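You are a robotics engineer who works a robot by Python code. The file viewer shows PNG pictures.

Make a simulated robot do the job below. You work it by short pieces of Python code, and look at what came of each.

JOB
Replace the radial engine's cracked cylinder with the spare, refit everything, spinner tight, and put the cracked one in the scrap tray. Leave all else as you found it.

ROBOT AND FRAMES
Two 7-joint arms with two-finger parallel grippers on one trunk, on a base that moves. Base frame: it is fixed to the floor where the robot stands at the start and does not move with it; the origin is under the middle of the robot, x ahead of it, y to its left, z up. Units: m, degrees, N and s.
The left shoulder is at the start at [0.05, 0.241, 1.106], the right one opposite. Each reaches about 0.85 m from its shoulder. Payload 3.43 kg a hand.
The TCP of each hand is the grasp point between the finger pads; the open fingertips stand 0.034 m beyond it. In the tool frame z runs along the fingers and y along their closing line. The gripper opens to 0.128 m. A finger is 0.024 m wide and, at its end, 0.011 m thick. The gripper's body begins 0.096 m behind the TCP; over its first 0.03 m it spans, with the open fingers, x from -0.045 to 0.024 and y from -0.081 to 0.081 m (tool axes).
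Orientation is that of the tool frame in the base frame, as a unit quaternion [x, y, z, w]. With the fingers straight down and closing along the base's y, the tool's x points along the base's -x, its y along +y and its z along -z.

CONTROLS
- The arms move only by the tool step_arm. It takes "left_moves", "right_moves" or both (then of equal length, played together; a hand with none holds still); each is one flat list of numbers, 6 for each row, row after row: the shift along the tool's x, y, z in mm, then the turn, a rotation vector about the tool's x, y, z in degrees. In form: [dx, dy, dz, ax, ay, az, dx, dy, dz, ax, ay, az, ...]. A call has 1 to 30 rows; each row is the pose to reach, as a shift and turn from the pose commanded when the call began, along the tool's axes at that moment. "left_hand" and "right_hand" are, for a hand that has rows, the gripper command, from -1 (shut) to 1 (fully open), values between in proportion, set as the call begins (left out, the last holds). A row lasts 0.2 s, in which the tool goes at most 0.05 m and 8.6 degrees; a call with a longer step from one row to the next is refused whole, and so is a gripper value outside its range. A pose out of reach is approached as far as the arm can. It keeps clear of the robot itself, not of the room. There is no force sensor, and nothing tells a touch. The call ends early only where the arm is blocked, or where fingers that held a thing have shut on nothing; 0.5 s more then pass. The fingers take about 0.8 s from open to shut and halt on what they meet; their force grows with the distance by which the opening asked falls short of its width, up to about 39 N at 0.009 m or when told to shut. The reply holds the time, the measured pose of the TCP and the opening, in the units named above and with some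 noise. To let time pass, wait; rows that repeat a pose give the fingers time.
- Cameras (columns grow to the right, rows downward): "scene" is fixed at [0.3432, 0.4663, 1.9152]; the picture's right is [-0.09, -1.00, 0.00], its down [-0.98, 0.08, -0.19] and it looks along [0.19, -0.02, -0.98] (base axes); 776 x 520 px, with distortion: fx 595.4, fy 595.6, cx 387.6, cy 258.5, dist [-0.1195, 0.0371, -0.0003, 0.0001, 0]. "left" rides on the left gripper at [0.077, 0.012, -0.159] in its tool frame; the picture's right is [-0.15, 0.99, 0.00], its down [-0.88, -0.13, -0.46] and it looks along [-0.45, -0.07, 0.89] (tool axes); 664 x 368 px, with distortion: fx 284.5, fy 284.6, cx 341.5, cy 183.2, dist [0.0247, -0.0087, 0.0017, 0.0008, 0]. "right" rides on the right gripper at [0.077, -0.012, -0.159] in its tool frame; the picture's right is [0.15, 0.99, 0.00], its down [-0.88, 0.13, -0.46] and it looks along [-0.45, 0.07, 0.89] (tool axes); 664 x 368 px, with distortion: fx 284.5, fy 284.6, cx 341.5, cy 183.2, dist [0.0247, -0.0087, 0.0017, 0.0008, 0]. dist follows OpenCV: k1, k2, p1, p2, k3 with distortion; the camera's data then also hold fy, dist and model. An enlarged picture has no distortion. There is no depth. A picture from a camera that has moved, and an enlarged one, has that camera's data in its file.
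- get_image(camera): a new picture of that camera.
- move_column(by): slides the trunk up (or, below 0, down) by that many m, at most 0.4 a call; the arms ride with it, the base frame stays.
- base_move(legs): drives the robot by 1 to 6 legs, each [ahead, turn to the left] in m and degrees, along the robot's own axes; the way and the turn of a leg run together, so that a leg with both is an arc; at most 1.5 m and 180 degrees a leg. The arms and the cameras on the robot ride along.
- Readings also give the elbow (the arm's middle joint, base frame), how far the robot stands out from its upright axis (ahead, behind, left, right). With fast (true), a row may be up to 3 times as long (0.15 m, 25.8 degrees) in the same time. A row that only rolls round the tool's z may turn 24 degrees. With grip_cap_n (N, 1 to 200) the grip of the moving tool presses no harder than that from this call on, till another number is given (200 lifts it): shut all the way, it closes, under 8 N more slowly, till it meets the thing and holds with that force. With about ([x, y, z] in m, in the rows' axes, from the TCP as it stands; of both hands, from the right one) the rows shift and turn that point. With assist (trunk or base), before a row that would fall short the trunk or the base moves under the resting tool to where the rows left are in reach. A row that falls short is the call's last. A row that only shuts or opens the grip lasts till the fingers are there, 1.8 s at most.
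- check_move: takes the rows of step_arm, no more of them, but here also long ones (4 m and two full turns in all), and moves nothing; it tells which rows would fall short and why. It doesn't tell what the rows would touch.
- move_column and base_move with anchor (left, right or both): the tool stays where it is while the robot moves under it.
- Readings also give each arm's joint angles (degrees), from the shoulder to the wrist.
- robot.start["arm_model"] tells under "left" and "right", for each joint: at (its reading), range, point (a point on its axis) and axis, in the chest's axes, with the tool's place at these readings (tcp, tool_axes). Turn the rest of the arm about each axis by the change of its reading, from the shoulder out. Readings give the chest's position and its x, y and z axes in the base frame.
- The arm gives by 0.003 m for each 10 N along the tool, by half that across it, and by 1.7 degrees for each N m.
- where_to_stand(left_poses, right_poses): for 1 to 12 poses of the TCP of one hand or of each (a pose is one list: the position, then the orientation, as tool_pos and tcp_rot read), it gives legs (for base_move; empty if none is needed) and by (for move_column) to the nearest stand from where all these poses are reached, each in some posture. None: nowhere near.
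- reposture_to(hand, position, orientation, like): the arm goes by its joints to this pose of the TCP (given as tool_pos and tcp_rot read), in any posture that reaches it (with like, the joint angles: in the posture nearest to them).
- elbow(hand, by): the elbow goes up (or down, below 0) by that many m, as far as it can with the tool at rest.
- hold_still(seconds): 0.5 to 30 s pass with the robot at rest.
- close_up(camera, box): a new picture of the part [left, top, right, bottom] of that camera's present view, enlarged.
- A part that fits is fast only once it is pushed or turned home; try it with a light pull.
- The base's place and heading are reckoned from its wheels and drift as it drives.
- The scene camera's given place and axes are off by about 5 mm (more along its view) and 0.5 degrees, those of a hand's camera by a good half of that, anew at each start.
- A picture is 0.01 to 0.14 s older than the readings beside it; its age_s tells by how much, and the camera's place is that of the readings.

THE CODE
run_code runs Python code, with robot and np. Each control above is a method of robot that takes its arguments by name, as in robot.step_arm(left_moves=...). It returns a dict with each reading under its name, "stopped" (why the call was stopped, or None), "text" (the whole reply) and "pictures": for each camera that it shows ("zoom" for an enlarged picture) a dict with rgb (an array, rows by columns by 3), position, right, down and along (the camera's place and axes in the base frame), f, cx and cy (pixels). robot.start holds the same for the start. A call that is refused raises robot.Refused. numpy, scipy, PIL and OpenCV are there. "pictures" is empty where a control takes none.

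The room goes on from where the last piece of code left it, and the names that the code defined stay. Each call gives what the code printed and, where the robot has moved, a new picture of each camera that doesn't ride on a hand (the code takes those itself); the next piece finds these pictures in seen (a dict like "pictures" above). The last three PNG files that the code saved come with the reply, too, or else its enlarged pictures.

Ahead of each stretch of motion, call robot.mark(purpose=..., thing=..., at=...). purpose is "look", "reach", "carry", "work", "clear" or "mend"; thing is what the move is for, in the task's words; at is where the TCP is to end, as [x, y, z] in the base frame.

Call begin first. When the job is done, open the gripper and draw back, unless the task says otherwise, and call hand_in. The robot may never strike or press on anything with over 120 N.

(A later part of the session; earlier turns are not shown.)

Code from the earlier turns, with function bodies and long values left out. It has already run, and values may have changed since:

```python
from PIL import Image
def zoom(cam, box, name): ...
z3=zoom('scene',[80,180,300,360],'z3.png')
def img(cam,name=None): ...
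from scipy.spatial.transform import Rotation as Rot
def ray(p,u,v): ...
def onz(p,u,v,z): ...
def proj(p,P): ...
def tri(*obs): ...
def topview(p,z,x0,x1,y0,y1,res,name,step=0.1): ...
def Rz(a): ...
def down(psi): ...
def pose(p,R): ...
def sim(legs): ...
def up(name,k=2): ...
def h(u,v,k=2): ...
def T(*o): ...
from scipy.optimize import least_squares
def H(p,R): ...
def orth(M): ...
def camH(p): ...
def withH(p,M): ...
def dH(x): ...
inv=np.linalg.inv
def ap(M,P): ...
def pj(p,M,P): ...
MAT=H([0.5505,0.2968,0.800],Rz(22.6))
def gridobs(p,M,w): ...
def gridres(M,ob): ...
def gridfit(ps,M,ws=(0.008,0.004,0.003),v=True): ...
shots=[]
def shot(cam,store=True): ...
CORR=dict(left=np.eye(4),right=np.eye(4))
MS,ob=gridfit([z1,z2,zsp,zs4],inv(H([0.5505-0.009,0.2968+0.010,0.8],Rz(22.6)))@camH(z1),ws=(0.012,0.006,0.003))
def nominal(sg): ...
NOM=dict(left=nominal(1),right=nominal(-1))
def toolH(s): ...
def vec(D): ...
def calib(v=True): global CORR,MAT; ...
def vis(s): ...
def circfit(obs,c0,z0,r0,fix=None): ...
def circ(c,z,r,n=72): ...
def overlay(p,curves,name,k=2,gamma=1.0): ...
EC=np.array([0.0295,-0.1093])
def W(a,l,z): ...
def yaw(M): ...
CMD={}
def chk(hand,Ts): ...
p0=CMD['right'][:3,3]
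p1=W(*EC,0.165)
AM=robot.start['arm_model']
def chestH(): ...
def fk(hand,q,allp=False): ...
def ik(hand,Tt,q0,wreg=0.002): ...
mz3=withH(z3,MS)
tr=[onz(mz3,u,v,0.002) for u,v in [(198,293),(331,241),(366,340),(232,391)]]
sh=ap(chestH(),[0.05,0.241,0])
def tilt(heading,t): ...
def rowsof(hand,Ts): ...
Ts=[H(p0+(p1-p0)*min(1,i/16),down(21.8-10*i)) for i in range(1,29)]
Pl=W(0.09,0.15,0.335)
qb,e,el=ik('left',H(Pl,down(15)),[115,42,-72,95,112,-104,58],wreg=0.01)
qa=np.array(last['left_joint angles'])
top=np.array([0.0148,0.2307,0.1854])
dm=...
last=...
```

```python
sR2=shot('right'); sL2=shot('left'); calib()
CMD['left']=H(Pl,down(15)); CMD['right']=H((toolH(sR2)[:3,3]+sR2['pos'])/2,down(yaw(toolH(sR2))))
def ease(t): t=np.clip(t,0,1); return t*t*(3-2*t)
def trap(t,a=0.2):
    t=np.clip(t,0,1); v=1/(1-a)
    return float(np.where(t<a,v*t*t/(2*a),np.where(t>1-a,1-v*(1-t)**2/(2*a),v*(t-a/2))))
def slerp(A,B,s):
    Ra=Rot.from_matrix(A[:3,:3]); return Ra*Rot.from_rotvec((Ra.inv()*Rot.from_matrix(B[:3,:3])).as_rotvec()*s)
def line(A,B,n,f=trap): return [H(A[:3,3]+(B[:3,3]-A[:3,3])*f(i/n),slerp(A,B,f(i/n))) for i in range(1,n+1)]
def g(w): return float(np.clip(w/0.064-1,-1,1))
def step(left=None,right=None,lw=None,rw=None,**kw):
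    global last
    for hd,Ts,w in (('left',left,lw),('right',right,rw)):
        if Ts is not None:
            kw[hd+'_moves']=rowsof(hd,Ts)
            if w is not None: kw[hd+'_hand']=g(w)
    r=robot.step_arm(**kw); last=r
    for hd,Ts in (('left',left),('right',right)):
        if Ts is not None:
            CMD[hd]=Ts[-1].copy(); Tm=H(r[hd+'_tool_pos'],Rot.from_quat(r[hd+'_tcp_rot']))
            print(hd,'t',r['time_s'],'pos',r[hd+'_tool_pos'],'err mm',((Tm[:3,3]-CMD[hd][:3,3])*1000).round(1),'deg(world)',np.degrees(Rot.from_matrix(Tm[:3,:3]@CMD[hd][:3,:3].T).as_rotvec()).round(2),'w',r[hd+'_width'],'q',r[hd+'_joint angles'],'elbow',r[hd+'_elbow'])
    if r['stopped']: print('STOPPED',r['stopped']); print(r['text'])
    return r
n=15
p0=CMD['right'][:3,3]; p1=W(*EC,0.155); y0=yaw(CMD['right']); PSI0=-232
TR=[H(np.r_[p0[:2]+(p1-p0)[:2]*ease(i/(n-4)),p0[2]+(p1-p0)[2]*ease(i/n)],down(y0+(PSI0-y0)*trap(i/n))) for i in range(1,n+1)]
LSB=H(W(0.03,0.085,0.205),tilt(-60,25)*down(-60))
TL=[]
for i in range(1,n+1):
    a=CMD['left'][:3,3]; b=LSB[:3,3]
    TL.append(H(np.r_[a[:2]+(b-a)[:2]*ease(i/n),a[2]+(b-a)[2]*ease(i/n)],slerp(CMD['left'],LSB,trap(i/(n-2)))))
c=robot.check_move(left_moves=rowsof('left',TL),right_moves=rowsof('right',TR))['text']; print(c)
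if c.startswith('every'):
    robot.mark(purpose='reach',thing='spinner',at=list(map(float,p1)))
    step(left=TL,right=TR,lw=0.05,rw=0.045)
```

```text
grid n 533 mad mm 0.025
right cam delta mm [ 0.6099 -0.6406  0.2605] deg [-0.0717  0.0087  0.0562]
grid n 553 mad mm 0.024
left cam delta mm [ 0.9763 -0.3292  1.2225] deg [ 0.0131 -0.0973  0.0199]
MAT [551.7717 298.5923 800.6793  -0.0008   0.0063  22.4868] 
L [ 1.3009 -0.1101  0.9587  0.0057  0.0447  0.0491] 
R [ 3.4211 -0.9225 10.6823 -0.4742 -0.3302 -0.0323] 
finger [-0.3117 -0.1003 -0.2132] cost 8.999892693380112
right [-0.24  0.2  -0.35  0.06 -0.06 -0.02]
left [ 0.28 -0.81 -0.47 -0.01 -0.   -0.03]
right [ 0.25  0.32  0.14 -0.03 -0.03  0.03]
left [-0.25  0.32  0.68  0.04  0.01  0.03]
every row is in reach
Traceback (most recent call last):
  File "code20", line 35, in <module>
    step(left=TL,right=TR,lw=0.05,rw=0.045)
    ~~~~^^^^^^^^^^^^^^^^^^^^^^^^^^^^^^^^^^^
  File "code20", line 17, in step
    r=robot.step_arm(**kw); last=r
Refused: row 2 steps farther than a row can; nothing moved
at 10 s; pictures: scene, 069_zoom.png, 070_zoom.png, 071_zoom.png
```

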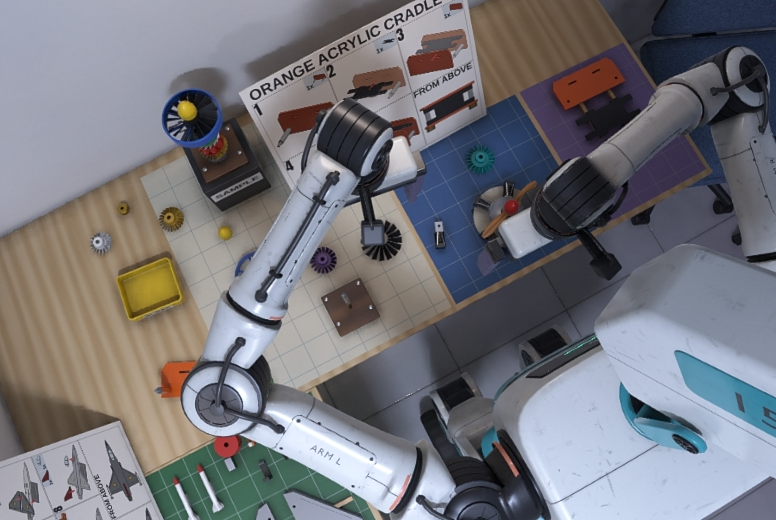

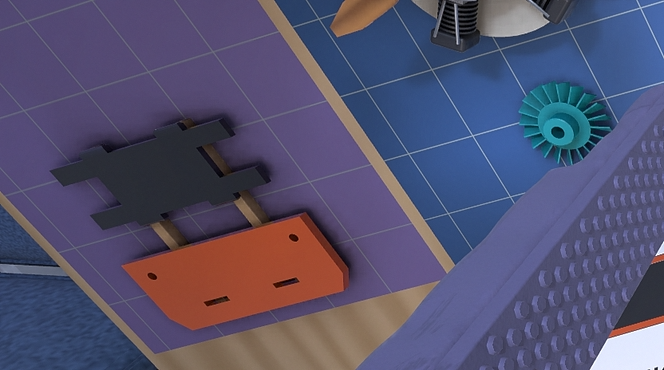

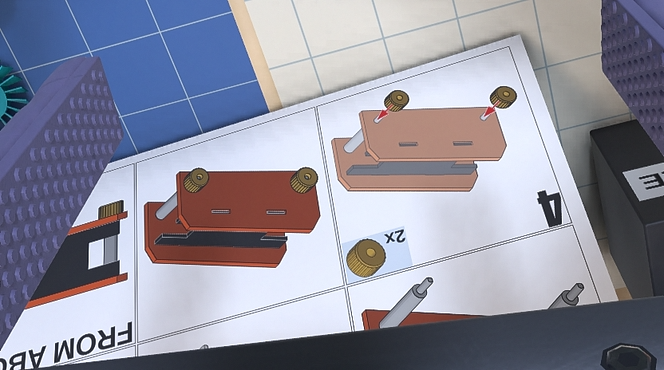

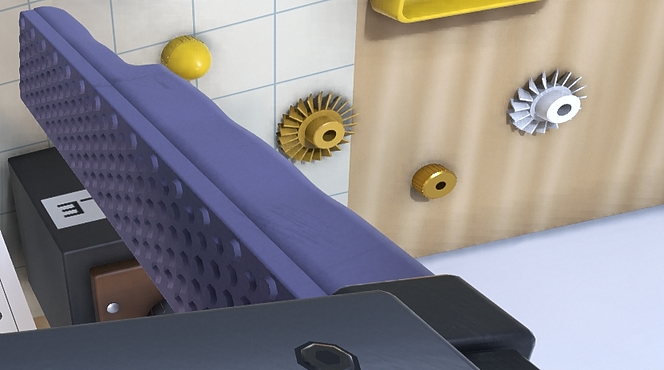

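```python
robot.mark(purpose='reach',thing='spinner',at=list(map(float,p1)))
step(left=TL,right=TR,lw=0.05,rw=0.045,fast=True)
sR3=shot('right'); sL3=shot('left'); calib()
def look(s,P,half=55):
    u,v=proj(withH(s['full'],s['M']),P); hv=half*368/664
    u=np.clip(u,half,664-half); v=np.clip(v,hv,368-hv)
    p=robot.close_up(camera=s['cam'],box=[int(u-half),int(v-hv),int(u+half),int(v+hv)])['pictures']['zoom']
    return withH(p,s['M'])
a3=look(sR3,[*EC,0.09]); b3=look(sL3,[*EC,0.07],70)
cv=[circ(EC,0.0316,0.06),circ(EC,0.0533,0.0315),circ(EC,0.085,0.013),circ(EC,0.094,0.013),circ(EC,0.0705,0.013),[[*EC,0.113]]]
overlay(a3,cv,'z1.png'); overlay(b3,cv,'z2.png'); overlay(sL3['full'],[],'z3.png',1)
```

```text
left t 13.6 pos [0.5483, 0.3886, 1.0056] err mm [ 1.3 -0.  -0.1] deg(world) [ 0.   -0.09 -0.1 ] w 0.0497 q [82.0, 54.3, -75.9, 122.7, 96.2, -74.7, -14.5] elbow [0.2788, 0.675, 1.1745]
right t 13.6 pos [0.6208, 0.2086, 0.9552] err mm [-0.  -0.3 -0.5] deg(world) [-0.1   0.05 -0.21] w 0.045 q [100.0, 27.8, -102.0, 111.1, -84.2, 80.1, 155.8] elbow [0.67, -0.0818, 1.2402]
grid n 371 mad mm 0.017
right cam delta mm [-0.6932 -0.378   0.6656] deg [-0.1348 -0.0527 -0.0914]
grid n 399 mad mm 0.029
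left cam delta mm [0.6228 0.2296 0.4364] deg [-0.0283  0.0482 -0.069 ]
MAT [551.647  298.3669 800.0887  -0.024   -0.0048  22.4462] 
L [ 1.4047 -0.4423  1.6635 -0.0189  0.0235  0.0502] 
R [ 3.5215 -1.3234 11.3459 -0.514  -0.3696 -0.0318] 
finger [-0.3249 -0.1888  0.262 ] cost 12.381072974541489
right [ 0.06  0.17 -0.49  0.06 -0.02  0.01]
left [ 0.32 -0.93 -0.46 -0.01  0.01  0.  ]
right [ 0.56  0.33  0.   -0.03  0.    0.05]
left [-0.03  0.2   0.58  0.04  0.02  0.06]
right [-0.37 -0.48  0.4   0.04 -0.08 -0.04]
left [-0.3   0.49  0.1  -0.01 -0.03 -0.06]
at 14 s; pictures: scene, z1.png, z2.png, z3.png
```

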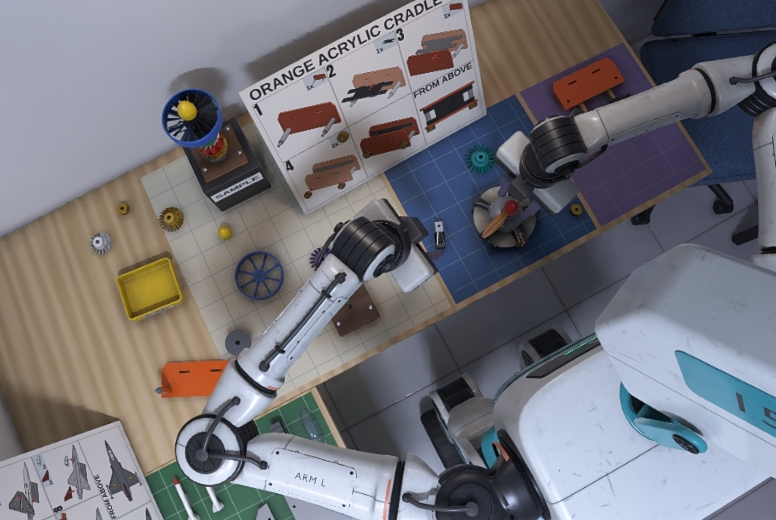

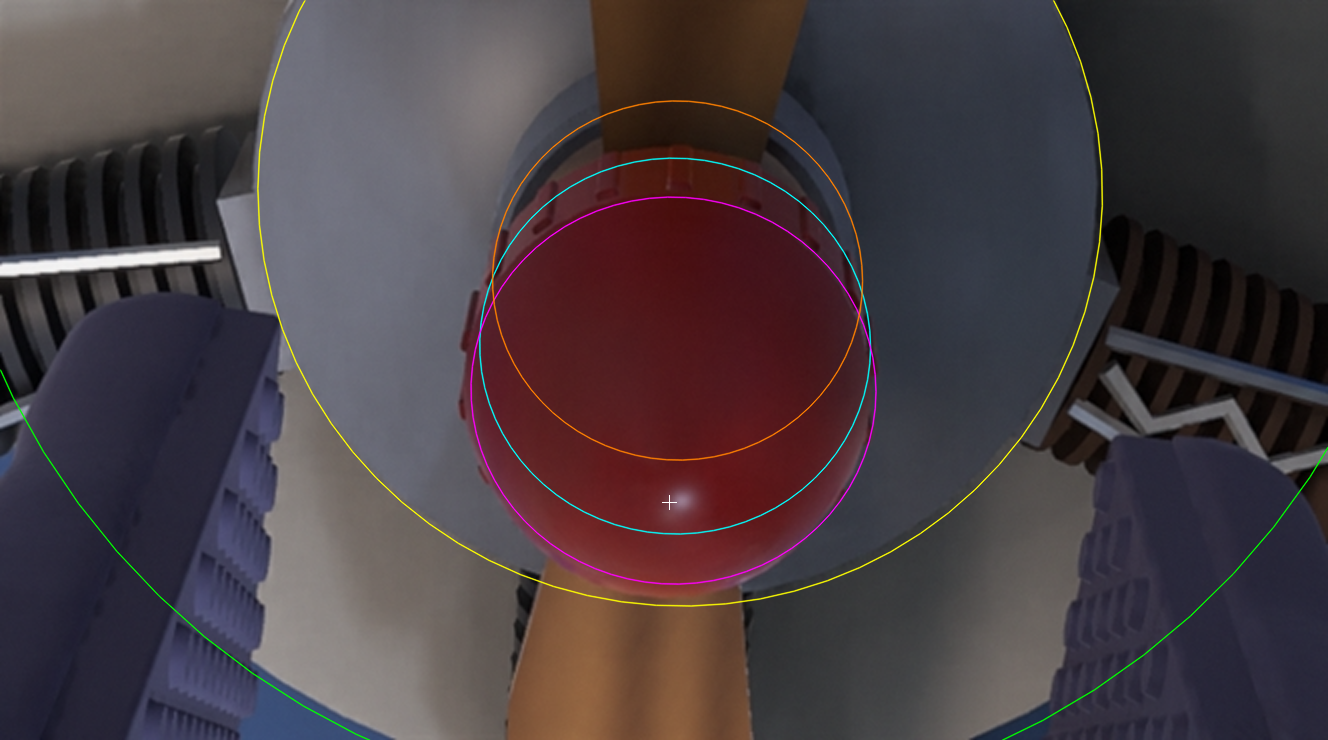

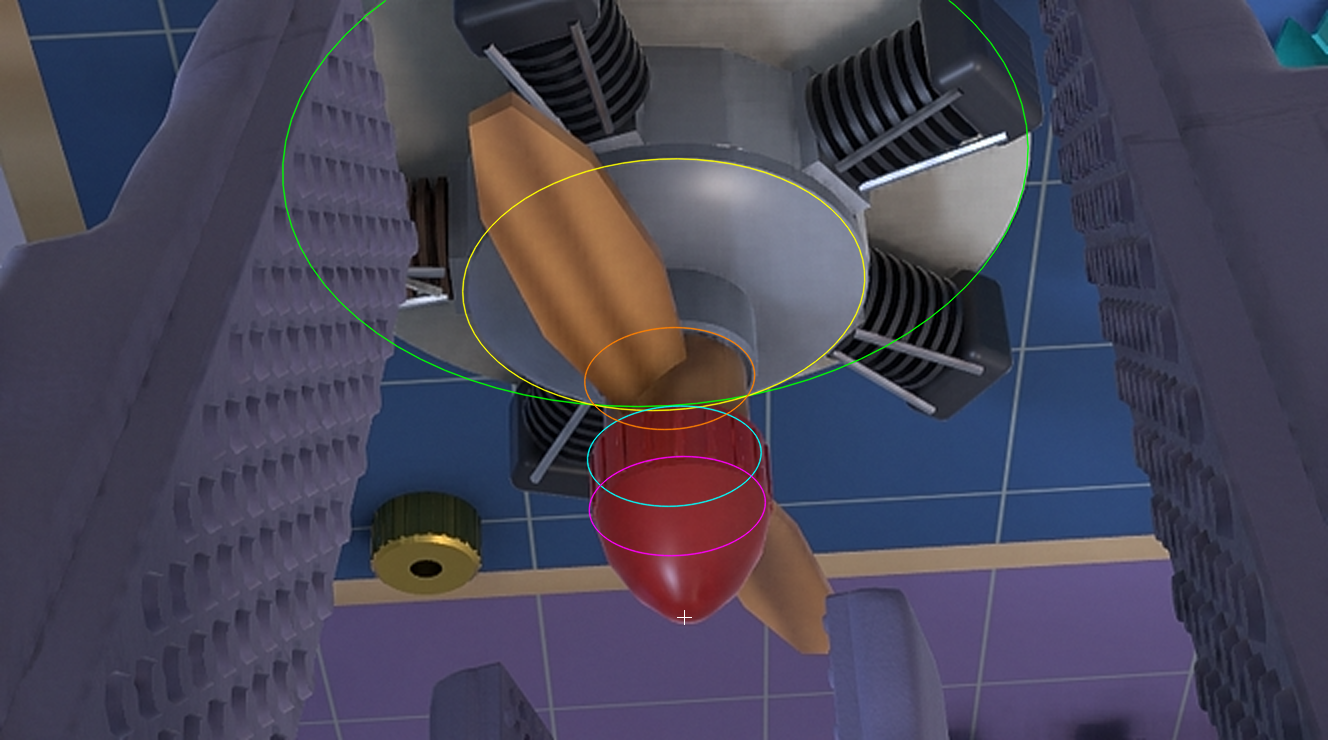

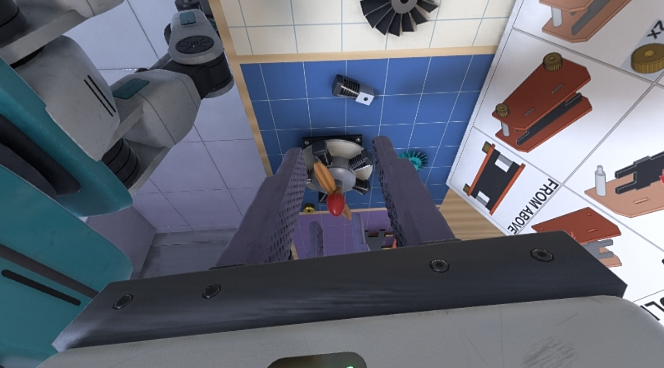

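```python
EC=np.array([0.0298,-0.1088])
def tm(s): return s['M']@inv(NOM[s['cam']]@CORR[s['cam']])
def rep(s,d=0.034):
    Tt=tm(s); print(s['cam'],'tip(mat) mm',(ap(Tt,[0,0,d])*1000).round(2),'lean',np.degrees(Tt[:2,2]).round(2),'yaw(mat) %.2f'%yaw(Tt),'| cmd tip',(ap(inv(MAT)@CMD[s['cam']],[0,0,d])*1000).round(2))
rep(sR3)
Tg=H(W(*EC,0.1205),down(PSI0))
robot.mark(purpose='reach',thing='spinner',at=list(map(float,Tg[:3,3])))
step(right=line(CMD['right'],Tg,4,ease))
step(right=[Tg],rw=0)
sR4=shot('right'); rep(sR4); sL4=shot('left',False)
a=look(sR4,[*EC,0.09]); b=look(sL4,[*EC,0.08],55)
overlay(a,[],'z1.png',1,0.7); overlay(b,[],'z2.png',1)
```

```text
right tip(mat) mm [  28.93 -108.65  122.14] lean [-0.13 -0.05] yaw(mat) 105.32 | cmd tip [  29.8  -109.17  121.54]
right t 15.0 pos [0.619, 0.2092, 0.92] err mm [-1.7 -0.  -0.6] deg(world) [-0.1   0.05  0.05] w 0.045 q [97.4, 26.8, -105.7, 110.7, -88.0, 76.2, 156.5] elbow [0.6766, -0.0769, 1.2296]
right t 15.7 pos [0.6212, 0.2094, 0.9195] err mm [ 0.5  0.2 -1.1] deg(world) [ 0.05 -0.15 -0.21] w 0.0255 q [97.5, 26.9, -105.7, 110.8, -88.3, 76.1, 156.6] elbow [0.6766, -0.0769, 1.2296]
grid n 346 mad mm 0.014
right cam delta mm [1.3765 1.4523 0.1686] deg [0.0115 0.0684 0.0641]
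right tip(mat) mm [  29.38 -107.54   86.5 ] lean [0.16 0.03] yaw(mat) 105.46 | cmd tip [  29.8  -108.79   86.5 ]
grid n 396 mad mm 0.031
left cam delta mm [0.3238 0.0945 0.1867] deg [-0.0176  0.048  -0.052 ]
at 16 s; pictures: scene, z1.png, z2.png
```

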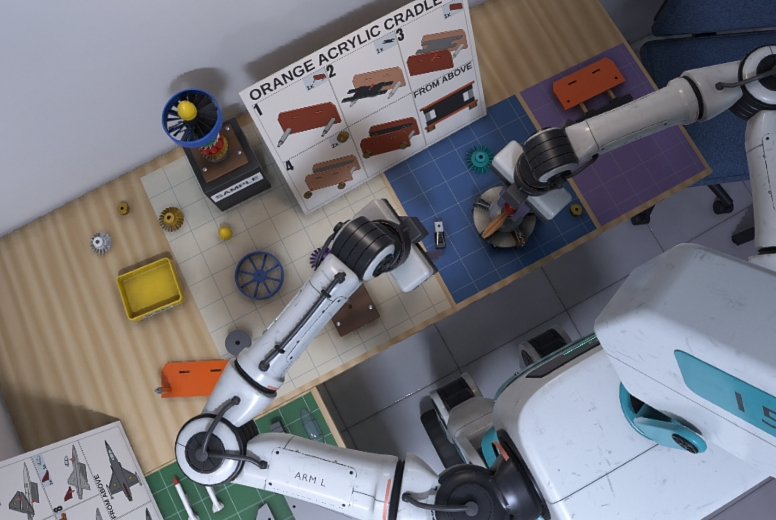

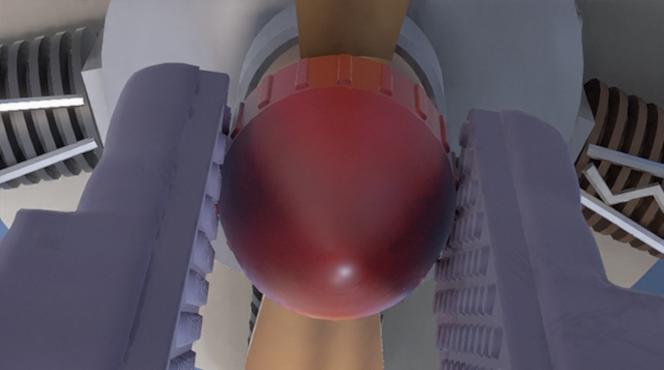

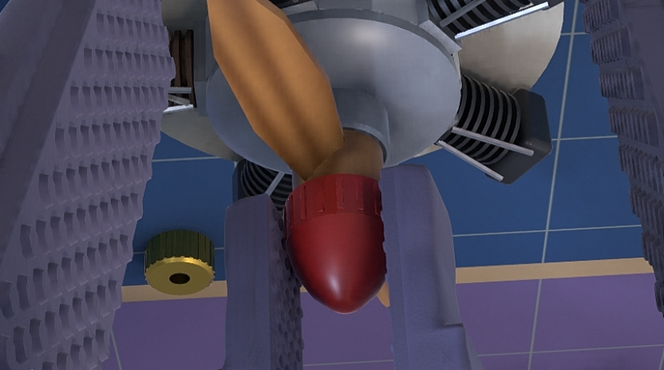

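```python
SO=np.array([0.0009,0,0])
def spin(psi,z): 
    R=down(psi); return H(W(*EC,z)-R.apply(SO),R)
def tstep(**kw):
    try: return step(**kw)
    except robot.Refused as e:
        print('refused',e); return step(fast=True,**kw)
n=8
TR=[spin(PSI0+120*trap(i/n,0.25),0.1205+0.001*trap(i/n,0.25)) for i in range(1,n+1)]
robot.mark(purpose='work',thing='spinner',at=list(map(float,TR[-1][:3,3])))
tstep(right=TR)
sR5=shot('right'); rep(sR5); sL5=shot('left',False)
a=look(sR5,[*EC,0.09]); b=look(sL5,[*EC,0.08],55)
overlay(a,[],'z1.png',1,0.7); overlay(b,[],'z2.png',1)
```

```text
right t 17.7 pos [0.6213, 0.2067, 0.9196] err mm [ 0.9 -1.7 -2. ] deg(world) [-0.22  0.13 -0.02] w 0.0255 q [96.0, 27.8, -104.2, 110.9, -89.0, 77.4, 36.3] elbow [0.6742, -0.0819, 1.2214]
grid n 388 mad mm 0.026
right cam delta mm [-0.8257  0.7751  0.3389] deg [-0.1222 -0.1397  0.4498]
right tip(mat) mm [  28.67 -111.27   86.85] lean [-0.07  0.05] yaw(mat) -135.00 | cmd tip [  29.17 -109.43   87.5 ]
grid n 402 mad mm 0.031
left cam delta mm [0.6673 0.0119 0.3994] deg [-0.0937 -0.0371 -0.0483]
at 18 s; pictures: scene, z1.png, z2.png
```

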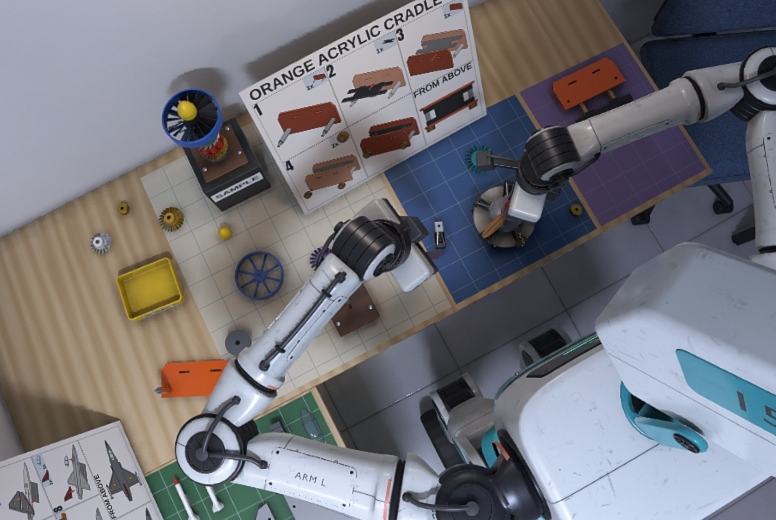

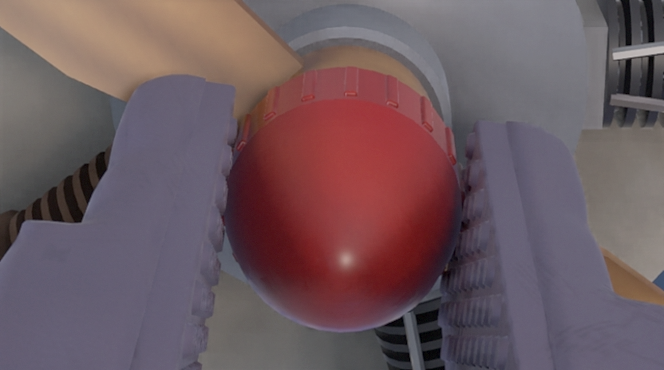

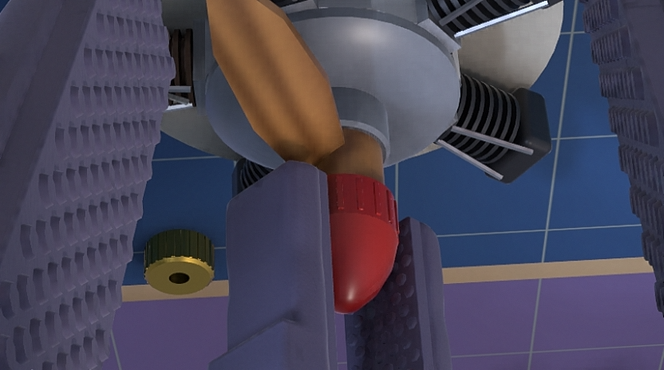

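```python
a5=a
cv=[circ(EC,0.0852,0.013),circ(EC,0.0945,0.013),circ(EC,0.0695,0.013),[[*EC,0.114]]]
overlay(a5,cv,'z1.png',2,0.7); overlay(b,cv,'z2.png',2)
print(ap(inv(tm(sR5)),[*EC,0.0852]),ap(inv(tm(sR4)),[*EC,0.085]))
im=np.vstack([np.asarray(s['ps'][4]['rgb'])[:200,230:500] for s in (sR4,sR5)]).astype(np.uint8)
Image.fromarray(im).save('z3.png'); up('z3.png')
calib()
for s in (sR3,sR4,sR5): rep(s)
```

```text
[ 0.0025 -0.0009  0.0356] [ 0.0013 -0.0001  0.0355]
MAT [552.2354 298.6337 799.7185   0.003   -0.0132  22.5236] 
L [ 1.2731 -0.3313  1.9741 -0.0195  0.0724  0.0117] 
R [ 3.3587 -1.2033 11.7908 -0.5384 -0.3448 -0.0023] 
finger [-0.3705 -0.4471 -0.2169] cost 26.01023546040609
right [-0.22  0.07 -0.41  0.07 -0.01 -0.09]
left [ 0.52 -0.91 -0.5  -0.01  0.   -0.02]
right [ 0.31  0.19  0.09 -0.02  0.01 -0.04]
left [-0.15  0.27  0.64  0.04  0.02  0.04]
right [ 0.22 -1.17  0.5   0.1  -0.08 -0.13]
left [ 0.01  0.98  0.2  -0.04 -0.01 -0.06]
right [-0.52  1.05 -0.4  -0.03  0.02 -0.07]
right [-0.38 -0.45 -0.12 -0.06 -0.07  0.37]
right tip(mat) mm [  29.03 -109.03  122.45] lean [-0.09 -0.06] yaw(mat) 105.34 | cmd tip [  28.4  -109.45   87.91]
right tip(mat) mm [  29.47 -107.92   86.81] lean [0.2  0.02] yaw(mat) 105.48 | cmd tip [  28.4  -109.45   87.91]
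right tip(mat) mm [  28.96 -111.     87.16] lean [-0.08  0.09] yaw(mat) -134.99 | cmd tip [  28.4  -109.45   87.91]
at 18 s; pictures: z1.png, z2.png, z3.png
```

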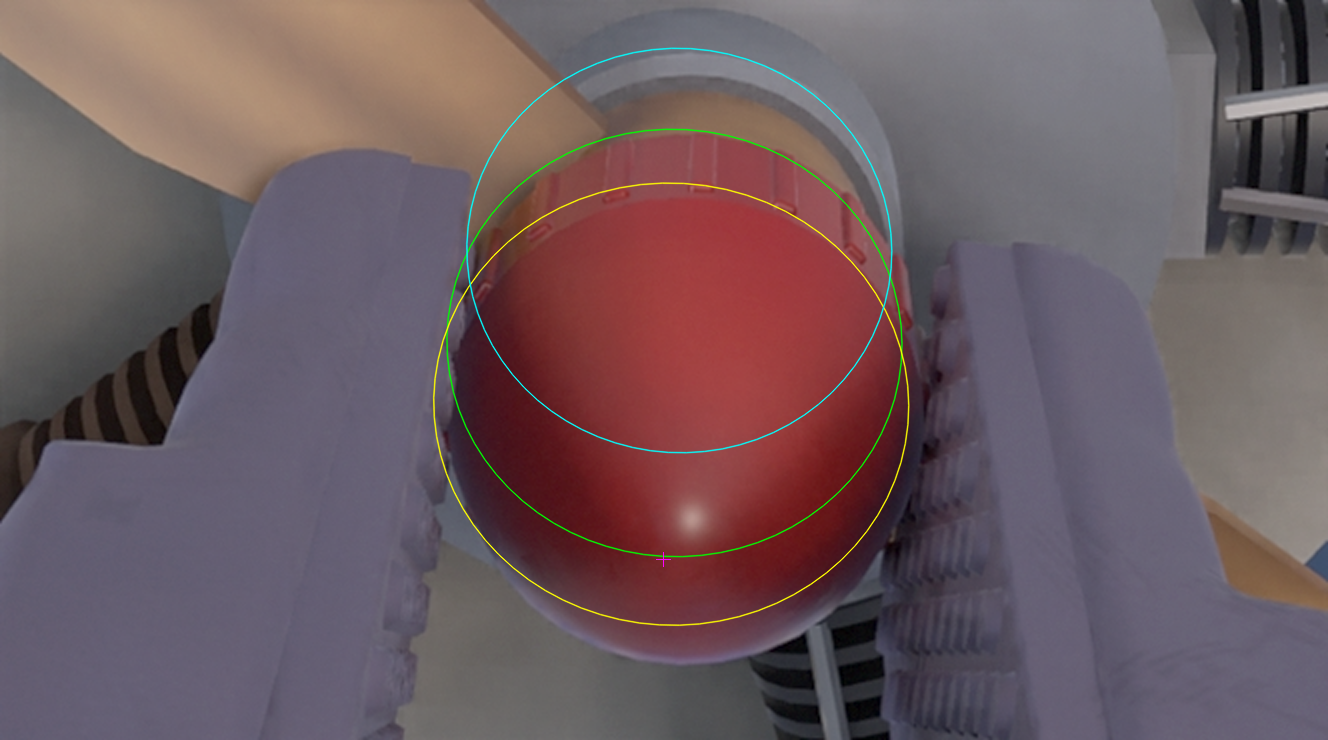

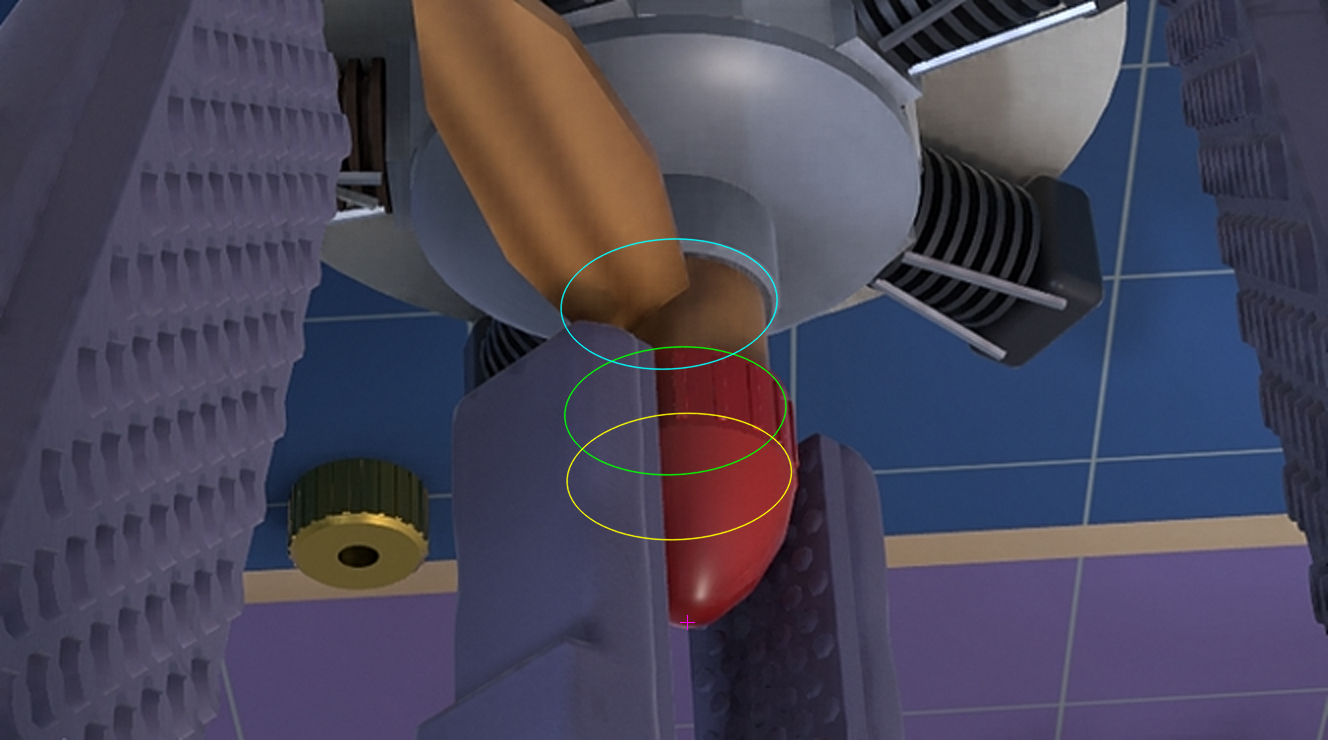

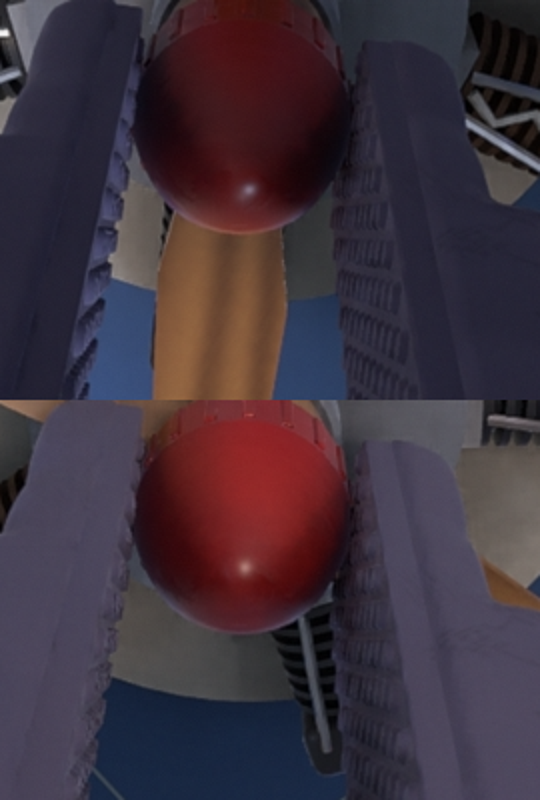

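```python
shots[:]=[s for s in shots if s is not sR4 and s is not sR5]; calib(False)
EC=np.array([0.0301,-0.1094]); SO=np.array([0.0018,0,0])
n=12
TR=[spin(PSI0+120+200*trap(i/n,0.2),0.1215+0.002*(i/n)**1.5) for i in range(1,n+1)]
robot.mark(purpose='work',thing='spinner',at=list(map(float,TR[-1][:3,3])))
tstep(right=TR)
sR6=shot('right',False); rep(sR6); sL6=shot('left',False)
a=look(sR6,[*EC,0.09]); b=look(sL6,[*EC,0.08],55)
cv=[circ(EC,0.086,0.013),circ(EC,0.0695,0.013)]
overlay(a,cv,'z1.png',1,0.7); overlay(b,cv,'z2.png',2)
```

```text
right t 20.4 pos [0.6218, 0.2102, 0.922] err mm [ 0.5 -0.4 -1.6] deg(world) [ 0.16 -0.    0.3 ] w 0.0255 q [94.6, 27.6, -102.3, 110.6, -89.9, 78.9, -164.0] elbow [0.6739, -0.0808, 1.2146]
grid n 435 mad mm 0.034
right cam delta mm [ 0.5608 -0.0436  0.8348] deg [-0.019  -0.2199  0.3464]
right tip(mat) mm [  30.85 -107.59   87.43] lean [0.19 0.14] yaw(mat) 65.41 | cmd tip [  30.84 -107.75   89.5 ]
grid n 400 mad mm 0.030
left cam delta mm [ 0.932  -0.0744  0.5871] deg [-0.0891 -0.0465 -0.0608]
at 20 s; pictures: scene, z1.png, z2.png
```

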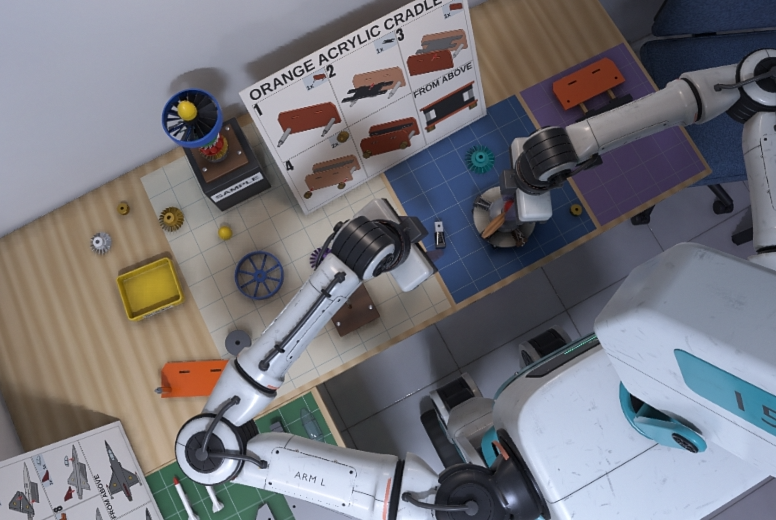

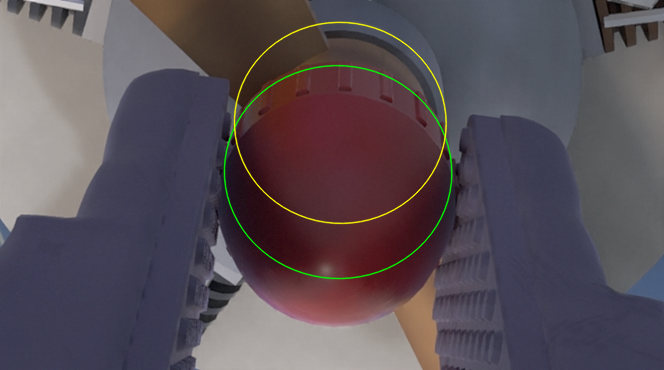

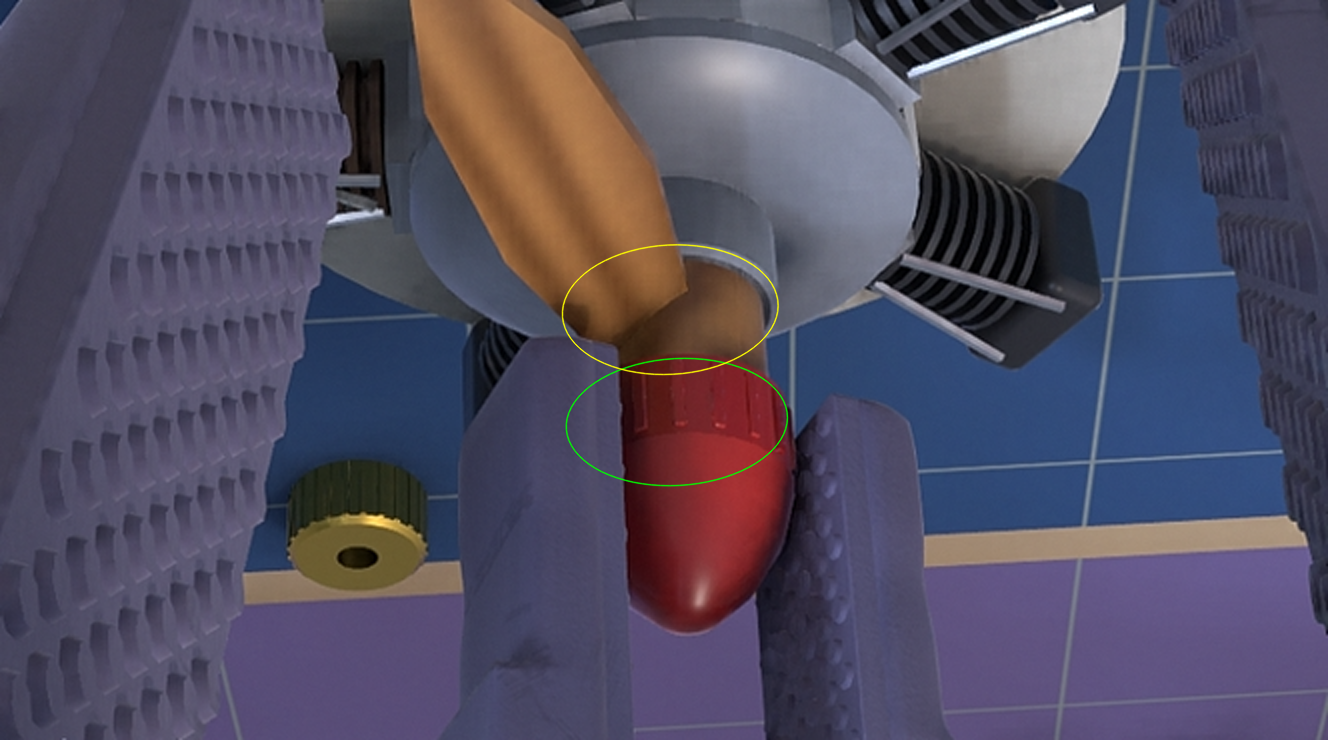

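```python
robot.mark(purpose='work',thing='spinner',at=list(map(float,W(*EC,0.1215))))
step(right=[CMD['right']],rw=0.038)
SO=np.zeros(3); PSI1=-238
n=17; A=CMD['right'].copy(); TR=[]
for i in range(1,n+1):
    s=trap(i/n,0.15); Tt=spin(88+(PSI1-88)*s,0.1215); Tt[:3,3]+=(A[:3,3]-Tt[:3,3])*(1-ease(i/10)); TR.append(Tt)
tstep(right=TR)
sR7=shot('right',False); rep(sR7)
a=look(sR7,[*EC,0.09]); overlay(a,cv,'z1.png',1,0.7)
```

```text
right t 21.2 pos [0.6204, 0.2108, 0.9227] err mm [-0.9  0.2 -0.9] deg(world) [ 0.24 -0.09 -0.11] w 0.038 q [94.8, 27.7, -102.2, 110.9, -89.7, 79.0, -163.4] elbow [0.674, -0.0806, 1.2162]
right t 25.1 pos [0.6217, 0.2089, 0.9209] err mm [ 0.5  0.1 -0.7] deg(world) [-0.14  0.21 -0.25] w 0.038 q [97.4, 27.1, -105.0, 110.4, -87.6, 77.0, 162.1] elbow [0.6734, -0.0803, 1.2251]
grid n 347 mad mm 0.017
right cam delta mm [-0.2881 -0.0252  1.0092] deg [0.0137 0.0141 0.1329]
right tip(mat) mm [  29.17 -108.92   88.5 ] lean [-0.34 -0.05] yaw(mat) 99.27 | cmd tip [  30.1  -109.39   87.5 ]
at 25 s; pictures: scene, z1.png
```

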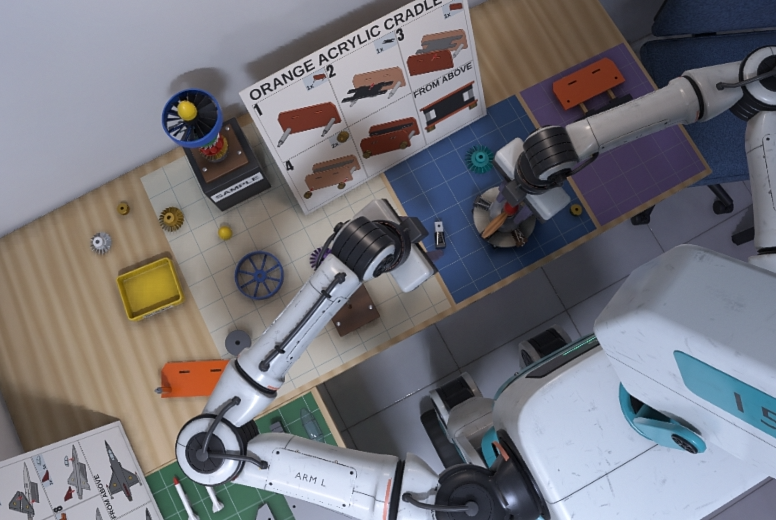

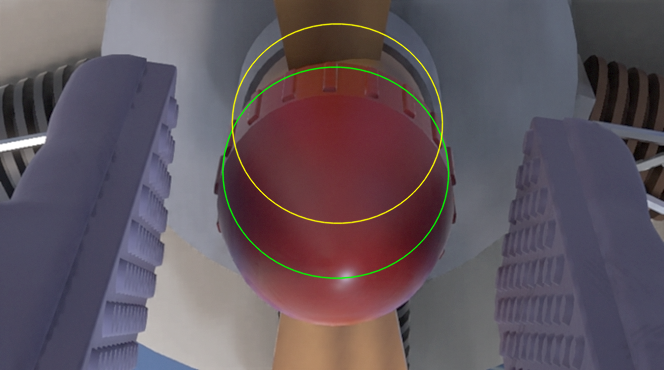

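```python
step(right=[CMD['right']],rw=0)
s=shot('right',False); rep(s); o=ap(inv(tm(s)),[*EC,0.09]); print(o)
SO=np.array([o[0],0,0])
n=17
TR=[spin(PSI1+(88-PSI1)*trap(i/n,0.15),0.1215+0.0035*(i/n)) for i in range(1,n+1)]
robot.mark(purpose='work',thing='spinner',at=list(map(float,TR[-1][:3,3])))
tstep(right=TR)
sR8=shot('right',False); rep(sR8); sL8=shot('left',False)
a=look(sR8,[*EC,0.09]); b=look(sL8,[*EC,0.08],55)
cv=[circ(EC,0.086,0.0135),circ(EC,0.0695,0.013)]
overlay(a,cv,'z1.png',1,0.7); overlay(b,cv,'z2.png',2)
```

```text
right t 26.0 pos [0.6221, 0.2092, 0.9209] err mm [ 0.9  0.4 -0.7] deg(world) [-0.1   0.06 -0.25] w 0.0251 q [97.4, 27.2, -105.0, 110.5, -87.7, 76.9, 162.1] elbow [0.6734, -0.0803, 1.2251]
grid n 350 mad mm 0.014
right cam delta mm [0.764  0.6666 0.1457] deg [-0.0128  0.0323 -0.0376]
right tip(mat) mm [  29.79 -108.73   88.52] lean [-0.23  0.01] yaw(mat) 99.30 | cmd tip [  30.1  -109.39   87.5 ]
[ 0.0007 -0.0002  0.0325]
right t 29.7 pos [0.6222, 0.2097, 0.9226] err mm [ 1.   0.2 -2.5] deg(world) [0.16 0.16 0.46] w 0.0251 q [94.9, 27.9, -102.5, 110.6, -89.4, 78.8, -164.5] elbow [0.6765, -0.0793, 1.2151]
grid n 435 mad mm 0.035
right cam delta mm [0.3091 0.0314 0.1373] deg [-0.054  -0.3237  0.6707]
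right tip(mat) mm [  30.34 -108.63   89.42] lean [-0.16  0.28] yaw(mat) 65.24 | cmd tip [  30.39 -108.74   91.  ]
grid n 399 mad mm 0.030
left cam delta mm [ 0.831  -0.1859  0.5181] deg [-0.091  -0.0406 -0.0535]
at 30 s; pictures: scene, z1.png, z2.png
```

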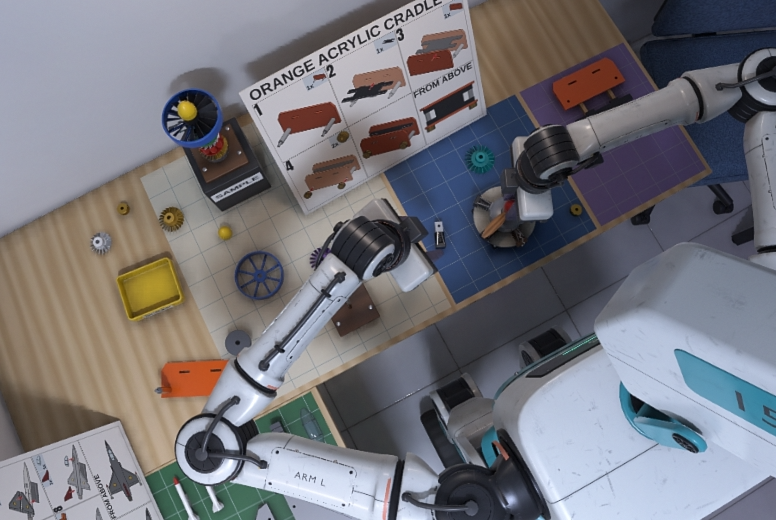

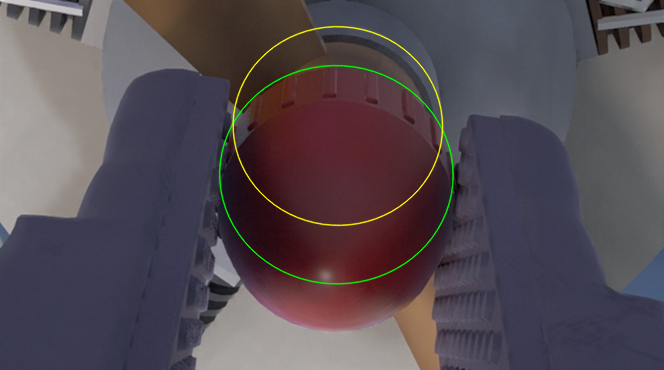

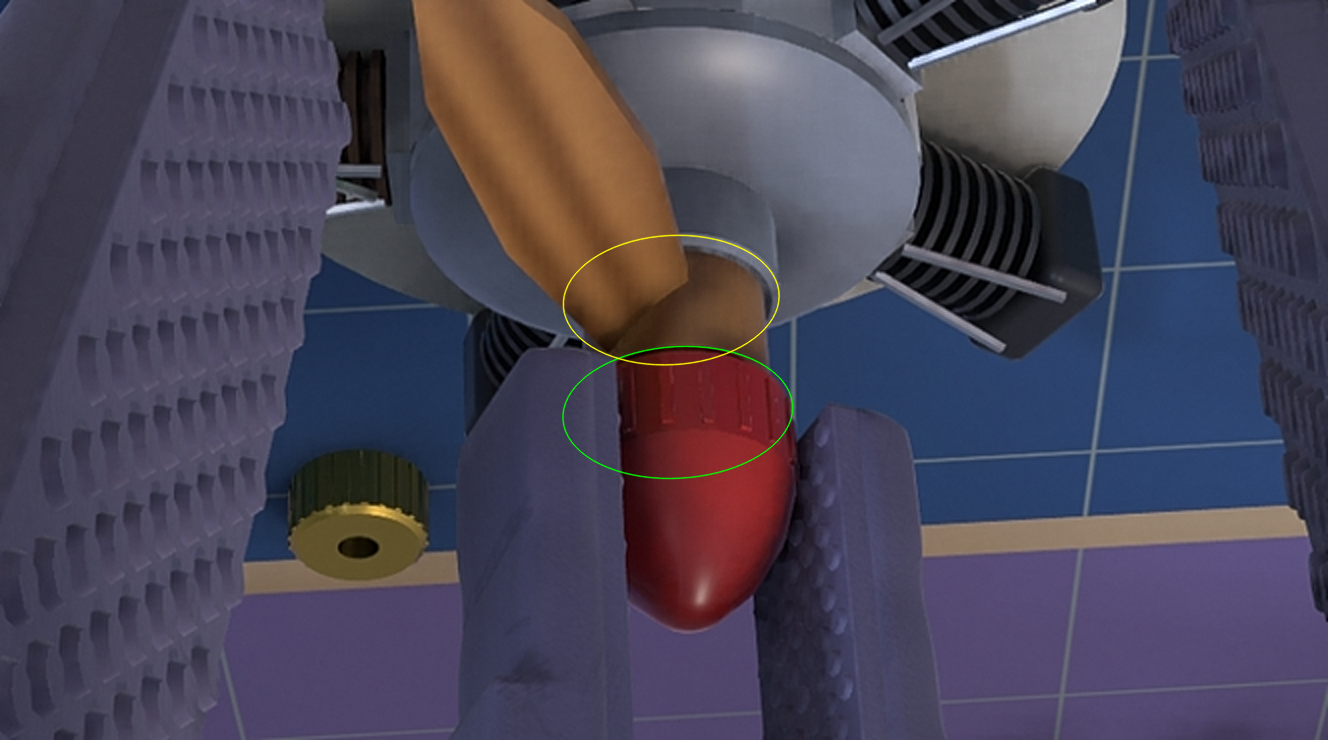

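```python
def rewind(pa,pb,z):
    global SO
    step(right=[CMD['right']],rw=0.037)
    SO=np.zeros(3); n=int(np.ceil(abs(pb-pa)/0.85/23)); A=CMD['right'].copy(); TR=[]
    for i in range(1,n+1):
        s=trap(i/n,0.15); Tt=spin(pa+(pb-pa)*s,z); Tt[:3,3]+=(A[:3,3]-Tt[:3,3])*(1-ease(i/(0.6*n))); TR.append(Tt)
    tstep(right=TR)
    step(right=[CMD['right']],rw=0)
    s=shot('right',False); rep(s); o=ap(inv(tm(s)),[*EC,0.09]); print(o)
    SO=np.array([o[0],0,0]); return s
def stroke(pa,pb,za,zb):
    n=int(np.ceil(abs(pb-pa)/0.85/23))
    TR=[spin(pa+(pb-pa)*trap(i/n,0.15),za+(zb-za)*(i/n)) for i in range(1,n+1)]
    robot.mark(purpose='work',thing='spinner',at=list(map(float,TR[-1][:3,3])))
    tstep(right=TR)
    s=shot('right',False); rep(s); return s
robot.mark(purpose='work',thing='spinner',at=list(map(float,W(*EC,0.121))))
sa=rewind(88,PSI1,0.121); sb=stroke(PSI1,88,0.121,0.125)
sl=shot('left',False)
a=look(sb,[*EC,0.09]); b=look(sl,[*EC,0.08],55)
overlay(a,cv,'z1.png',1,0.7); overlay(b,cv,'z2.png',2)
```

```text
right t 30.4 pos [0.6211, 0.2101, 0.926] err mm [-0.1  0.6  0.9] deg(world) [0.25 0.24 0.06] w 0.0376 q [95.0, 27.8, -102.3, 110.7, -89.1, 78.9, -164.1] elbow [0.6765, -0.0793, 1.2151]
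right t 34.3 pos [0.6211, 0.2094, 0.9219] err mm [-0.1  0.6  0.8] deg(world) [ 0.04 -0.16 -0.41] w 0.0376 q [97.1, 27.5, -105.2, 110.9, -88.3, 76.6, 162.5] elbow [0.6717, -0.08, 1.2253]
right t 35.0 pos [0.6216, 0.2088, 0.9211] err mm [ 0.4  0.  -0. ] deg(world) [ 0.04 -0.16  0.1 ] w 0.0252 q [97.1, 27.5, -105.2, 110.9, -88.4, 76.5, 162.1] elbow [0.6717, -0.08, 1.2253]
grid n 352 mad mm 0.015
right cam delta mm [-0.4945  0.6766  0.812 ] deg [ 0.0599  0.0398 -0.0151]
right tip(mat) mm [  30.02 -109.88   87.52] lean [0.08 0.09] yaw(mat) 99.65 | cmd tip [  30.1  -109.39   87.  ]
[-0.0005 -0.0002  0.0315]
right t 38.8 pos [0.622, 0.2086, 0.9219] err mm [ 0.8  0.3 -3.2] deg(world) [-0.16 -0.16  0.22] w 0.0251 q [94.8, 27.9, -102.2, 110.9, -89.8, 79.3, -163.8] elbow [0.6718, -0.0811, 1.2118]
grid n 440 mad mm 0.035
right cam delta mm [1.3734 0.4439 0.1165] deg [-0.0301 -0.2135  0.4425]
right tip(mat) mm [  29.86 -109.73   88.42] lean [ 0.09 -0.1 ] yaw(mat) 65.22 | cmd tip [  29.91 -109.81   91.  ]
grid n 398 mad mm 0.030
left cam delta mm [ 0.7454 -0.0228  0.4456] deg [-0.0856 -0.0305 -0.053 ]
at 39 s; pictures: scene, z1.png, z2.png
```

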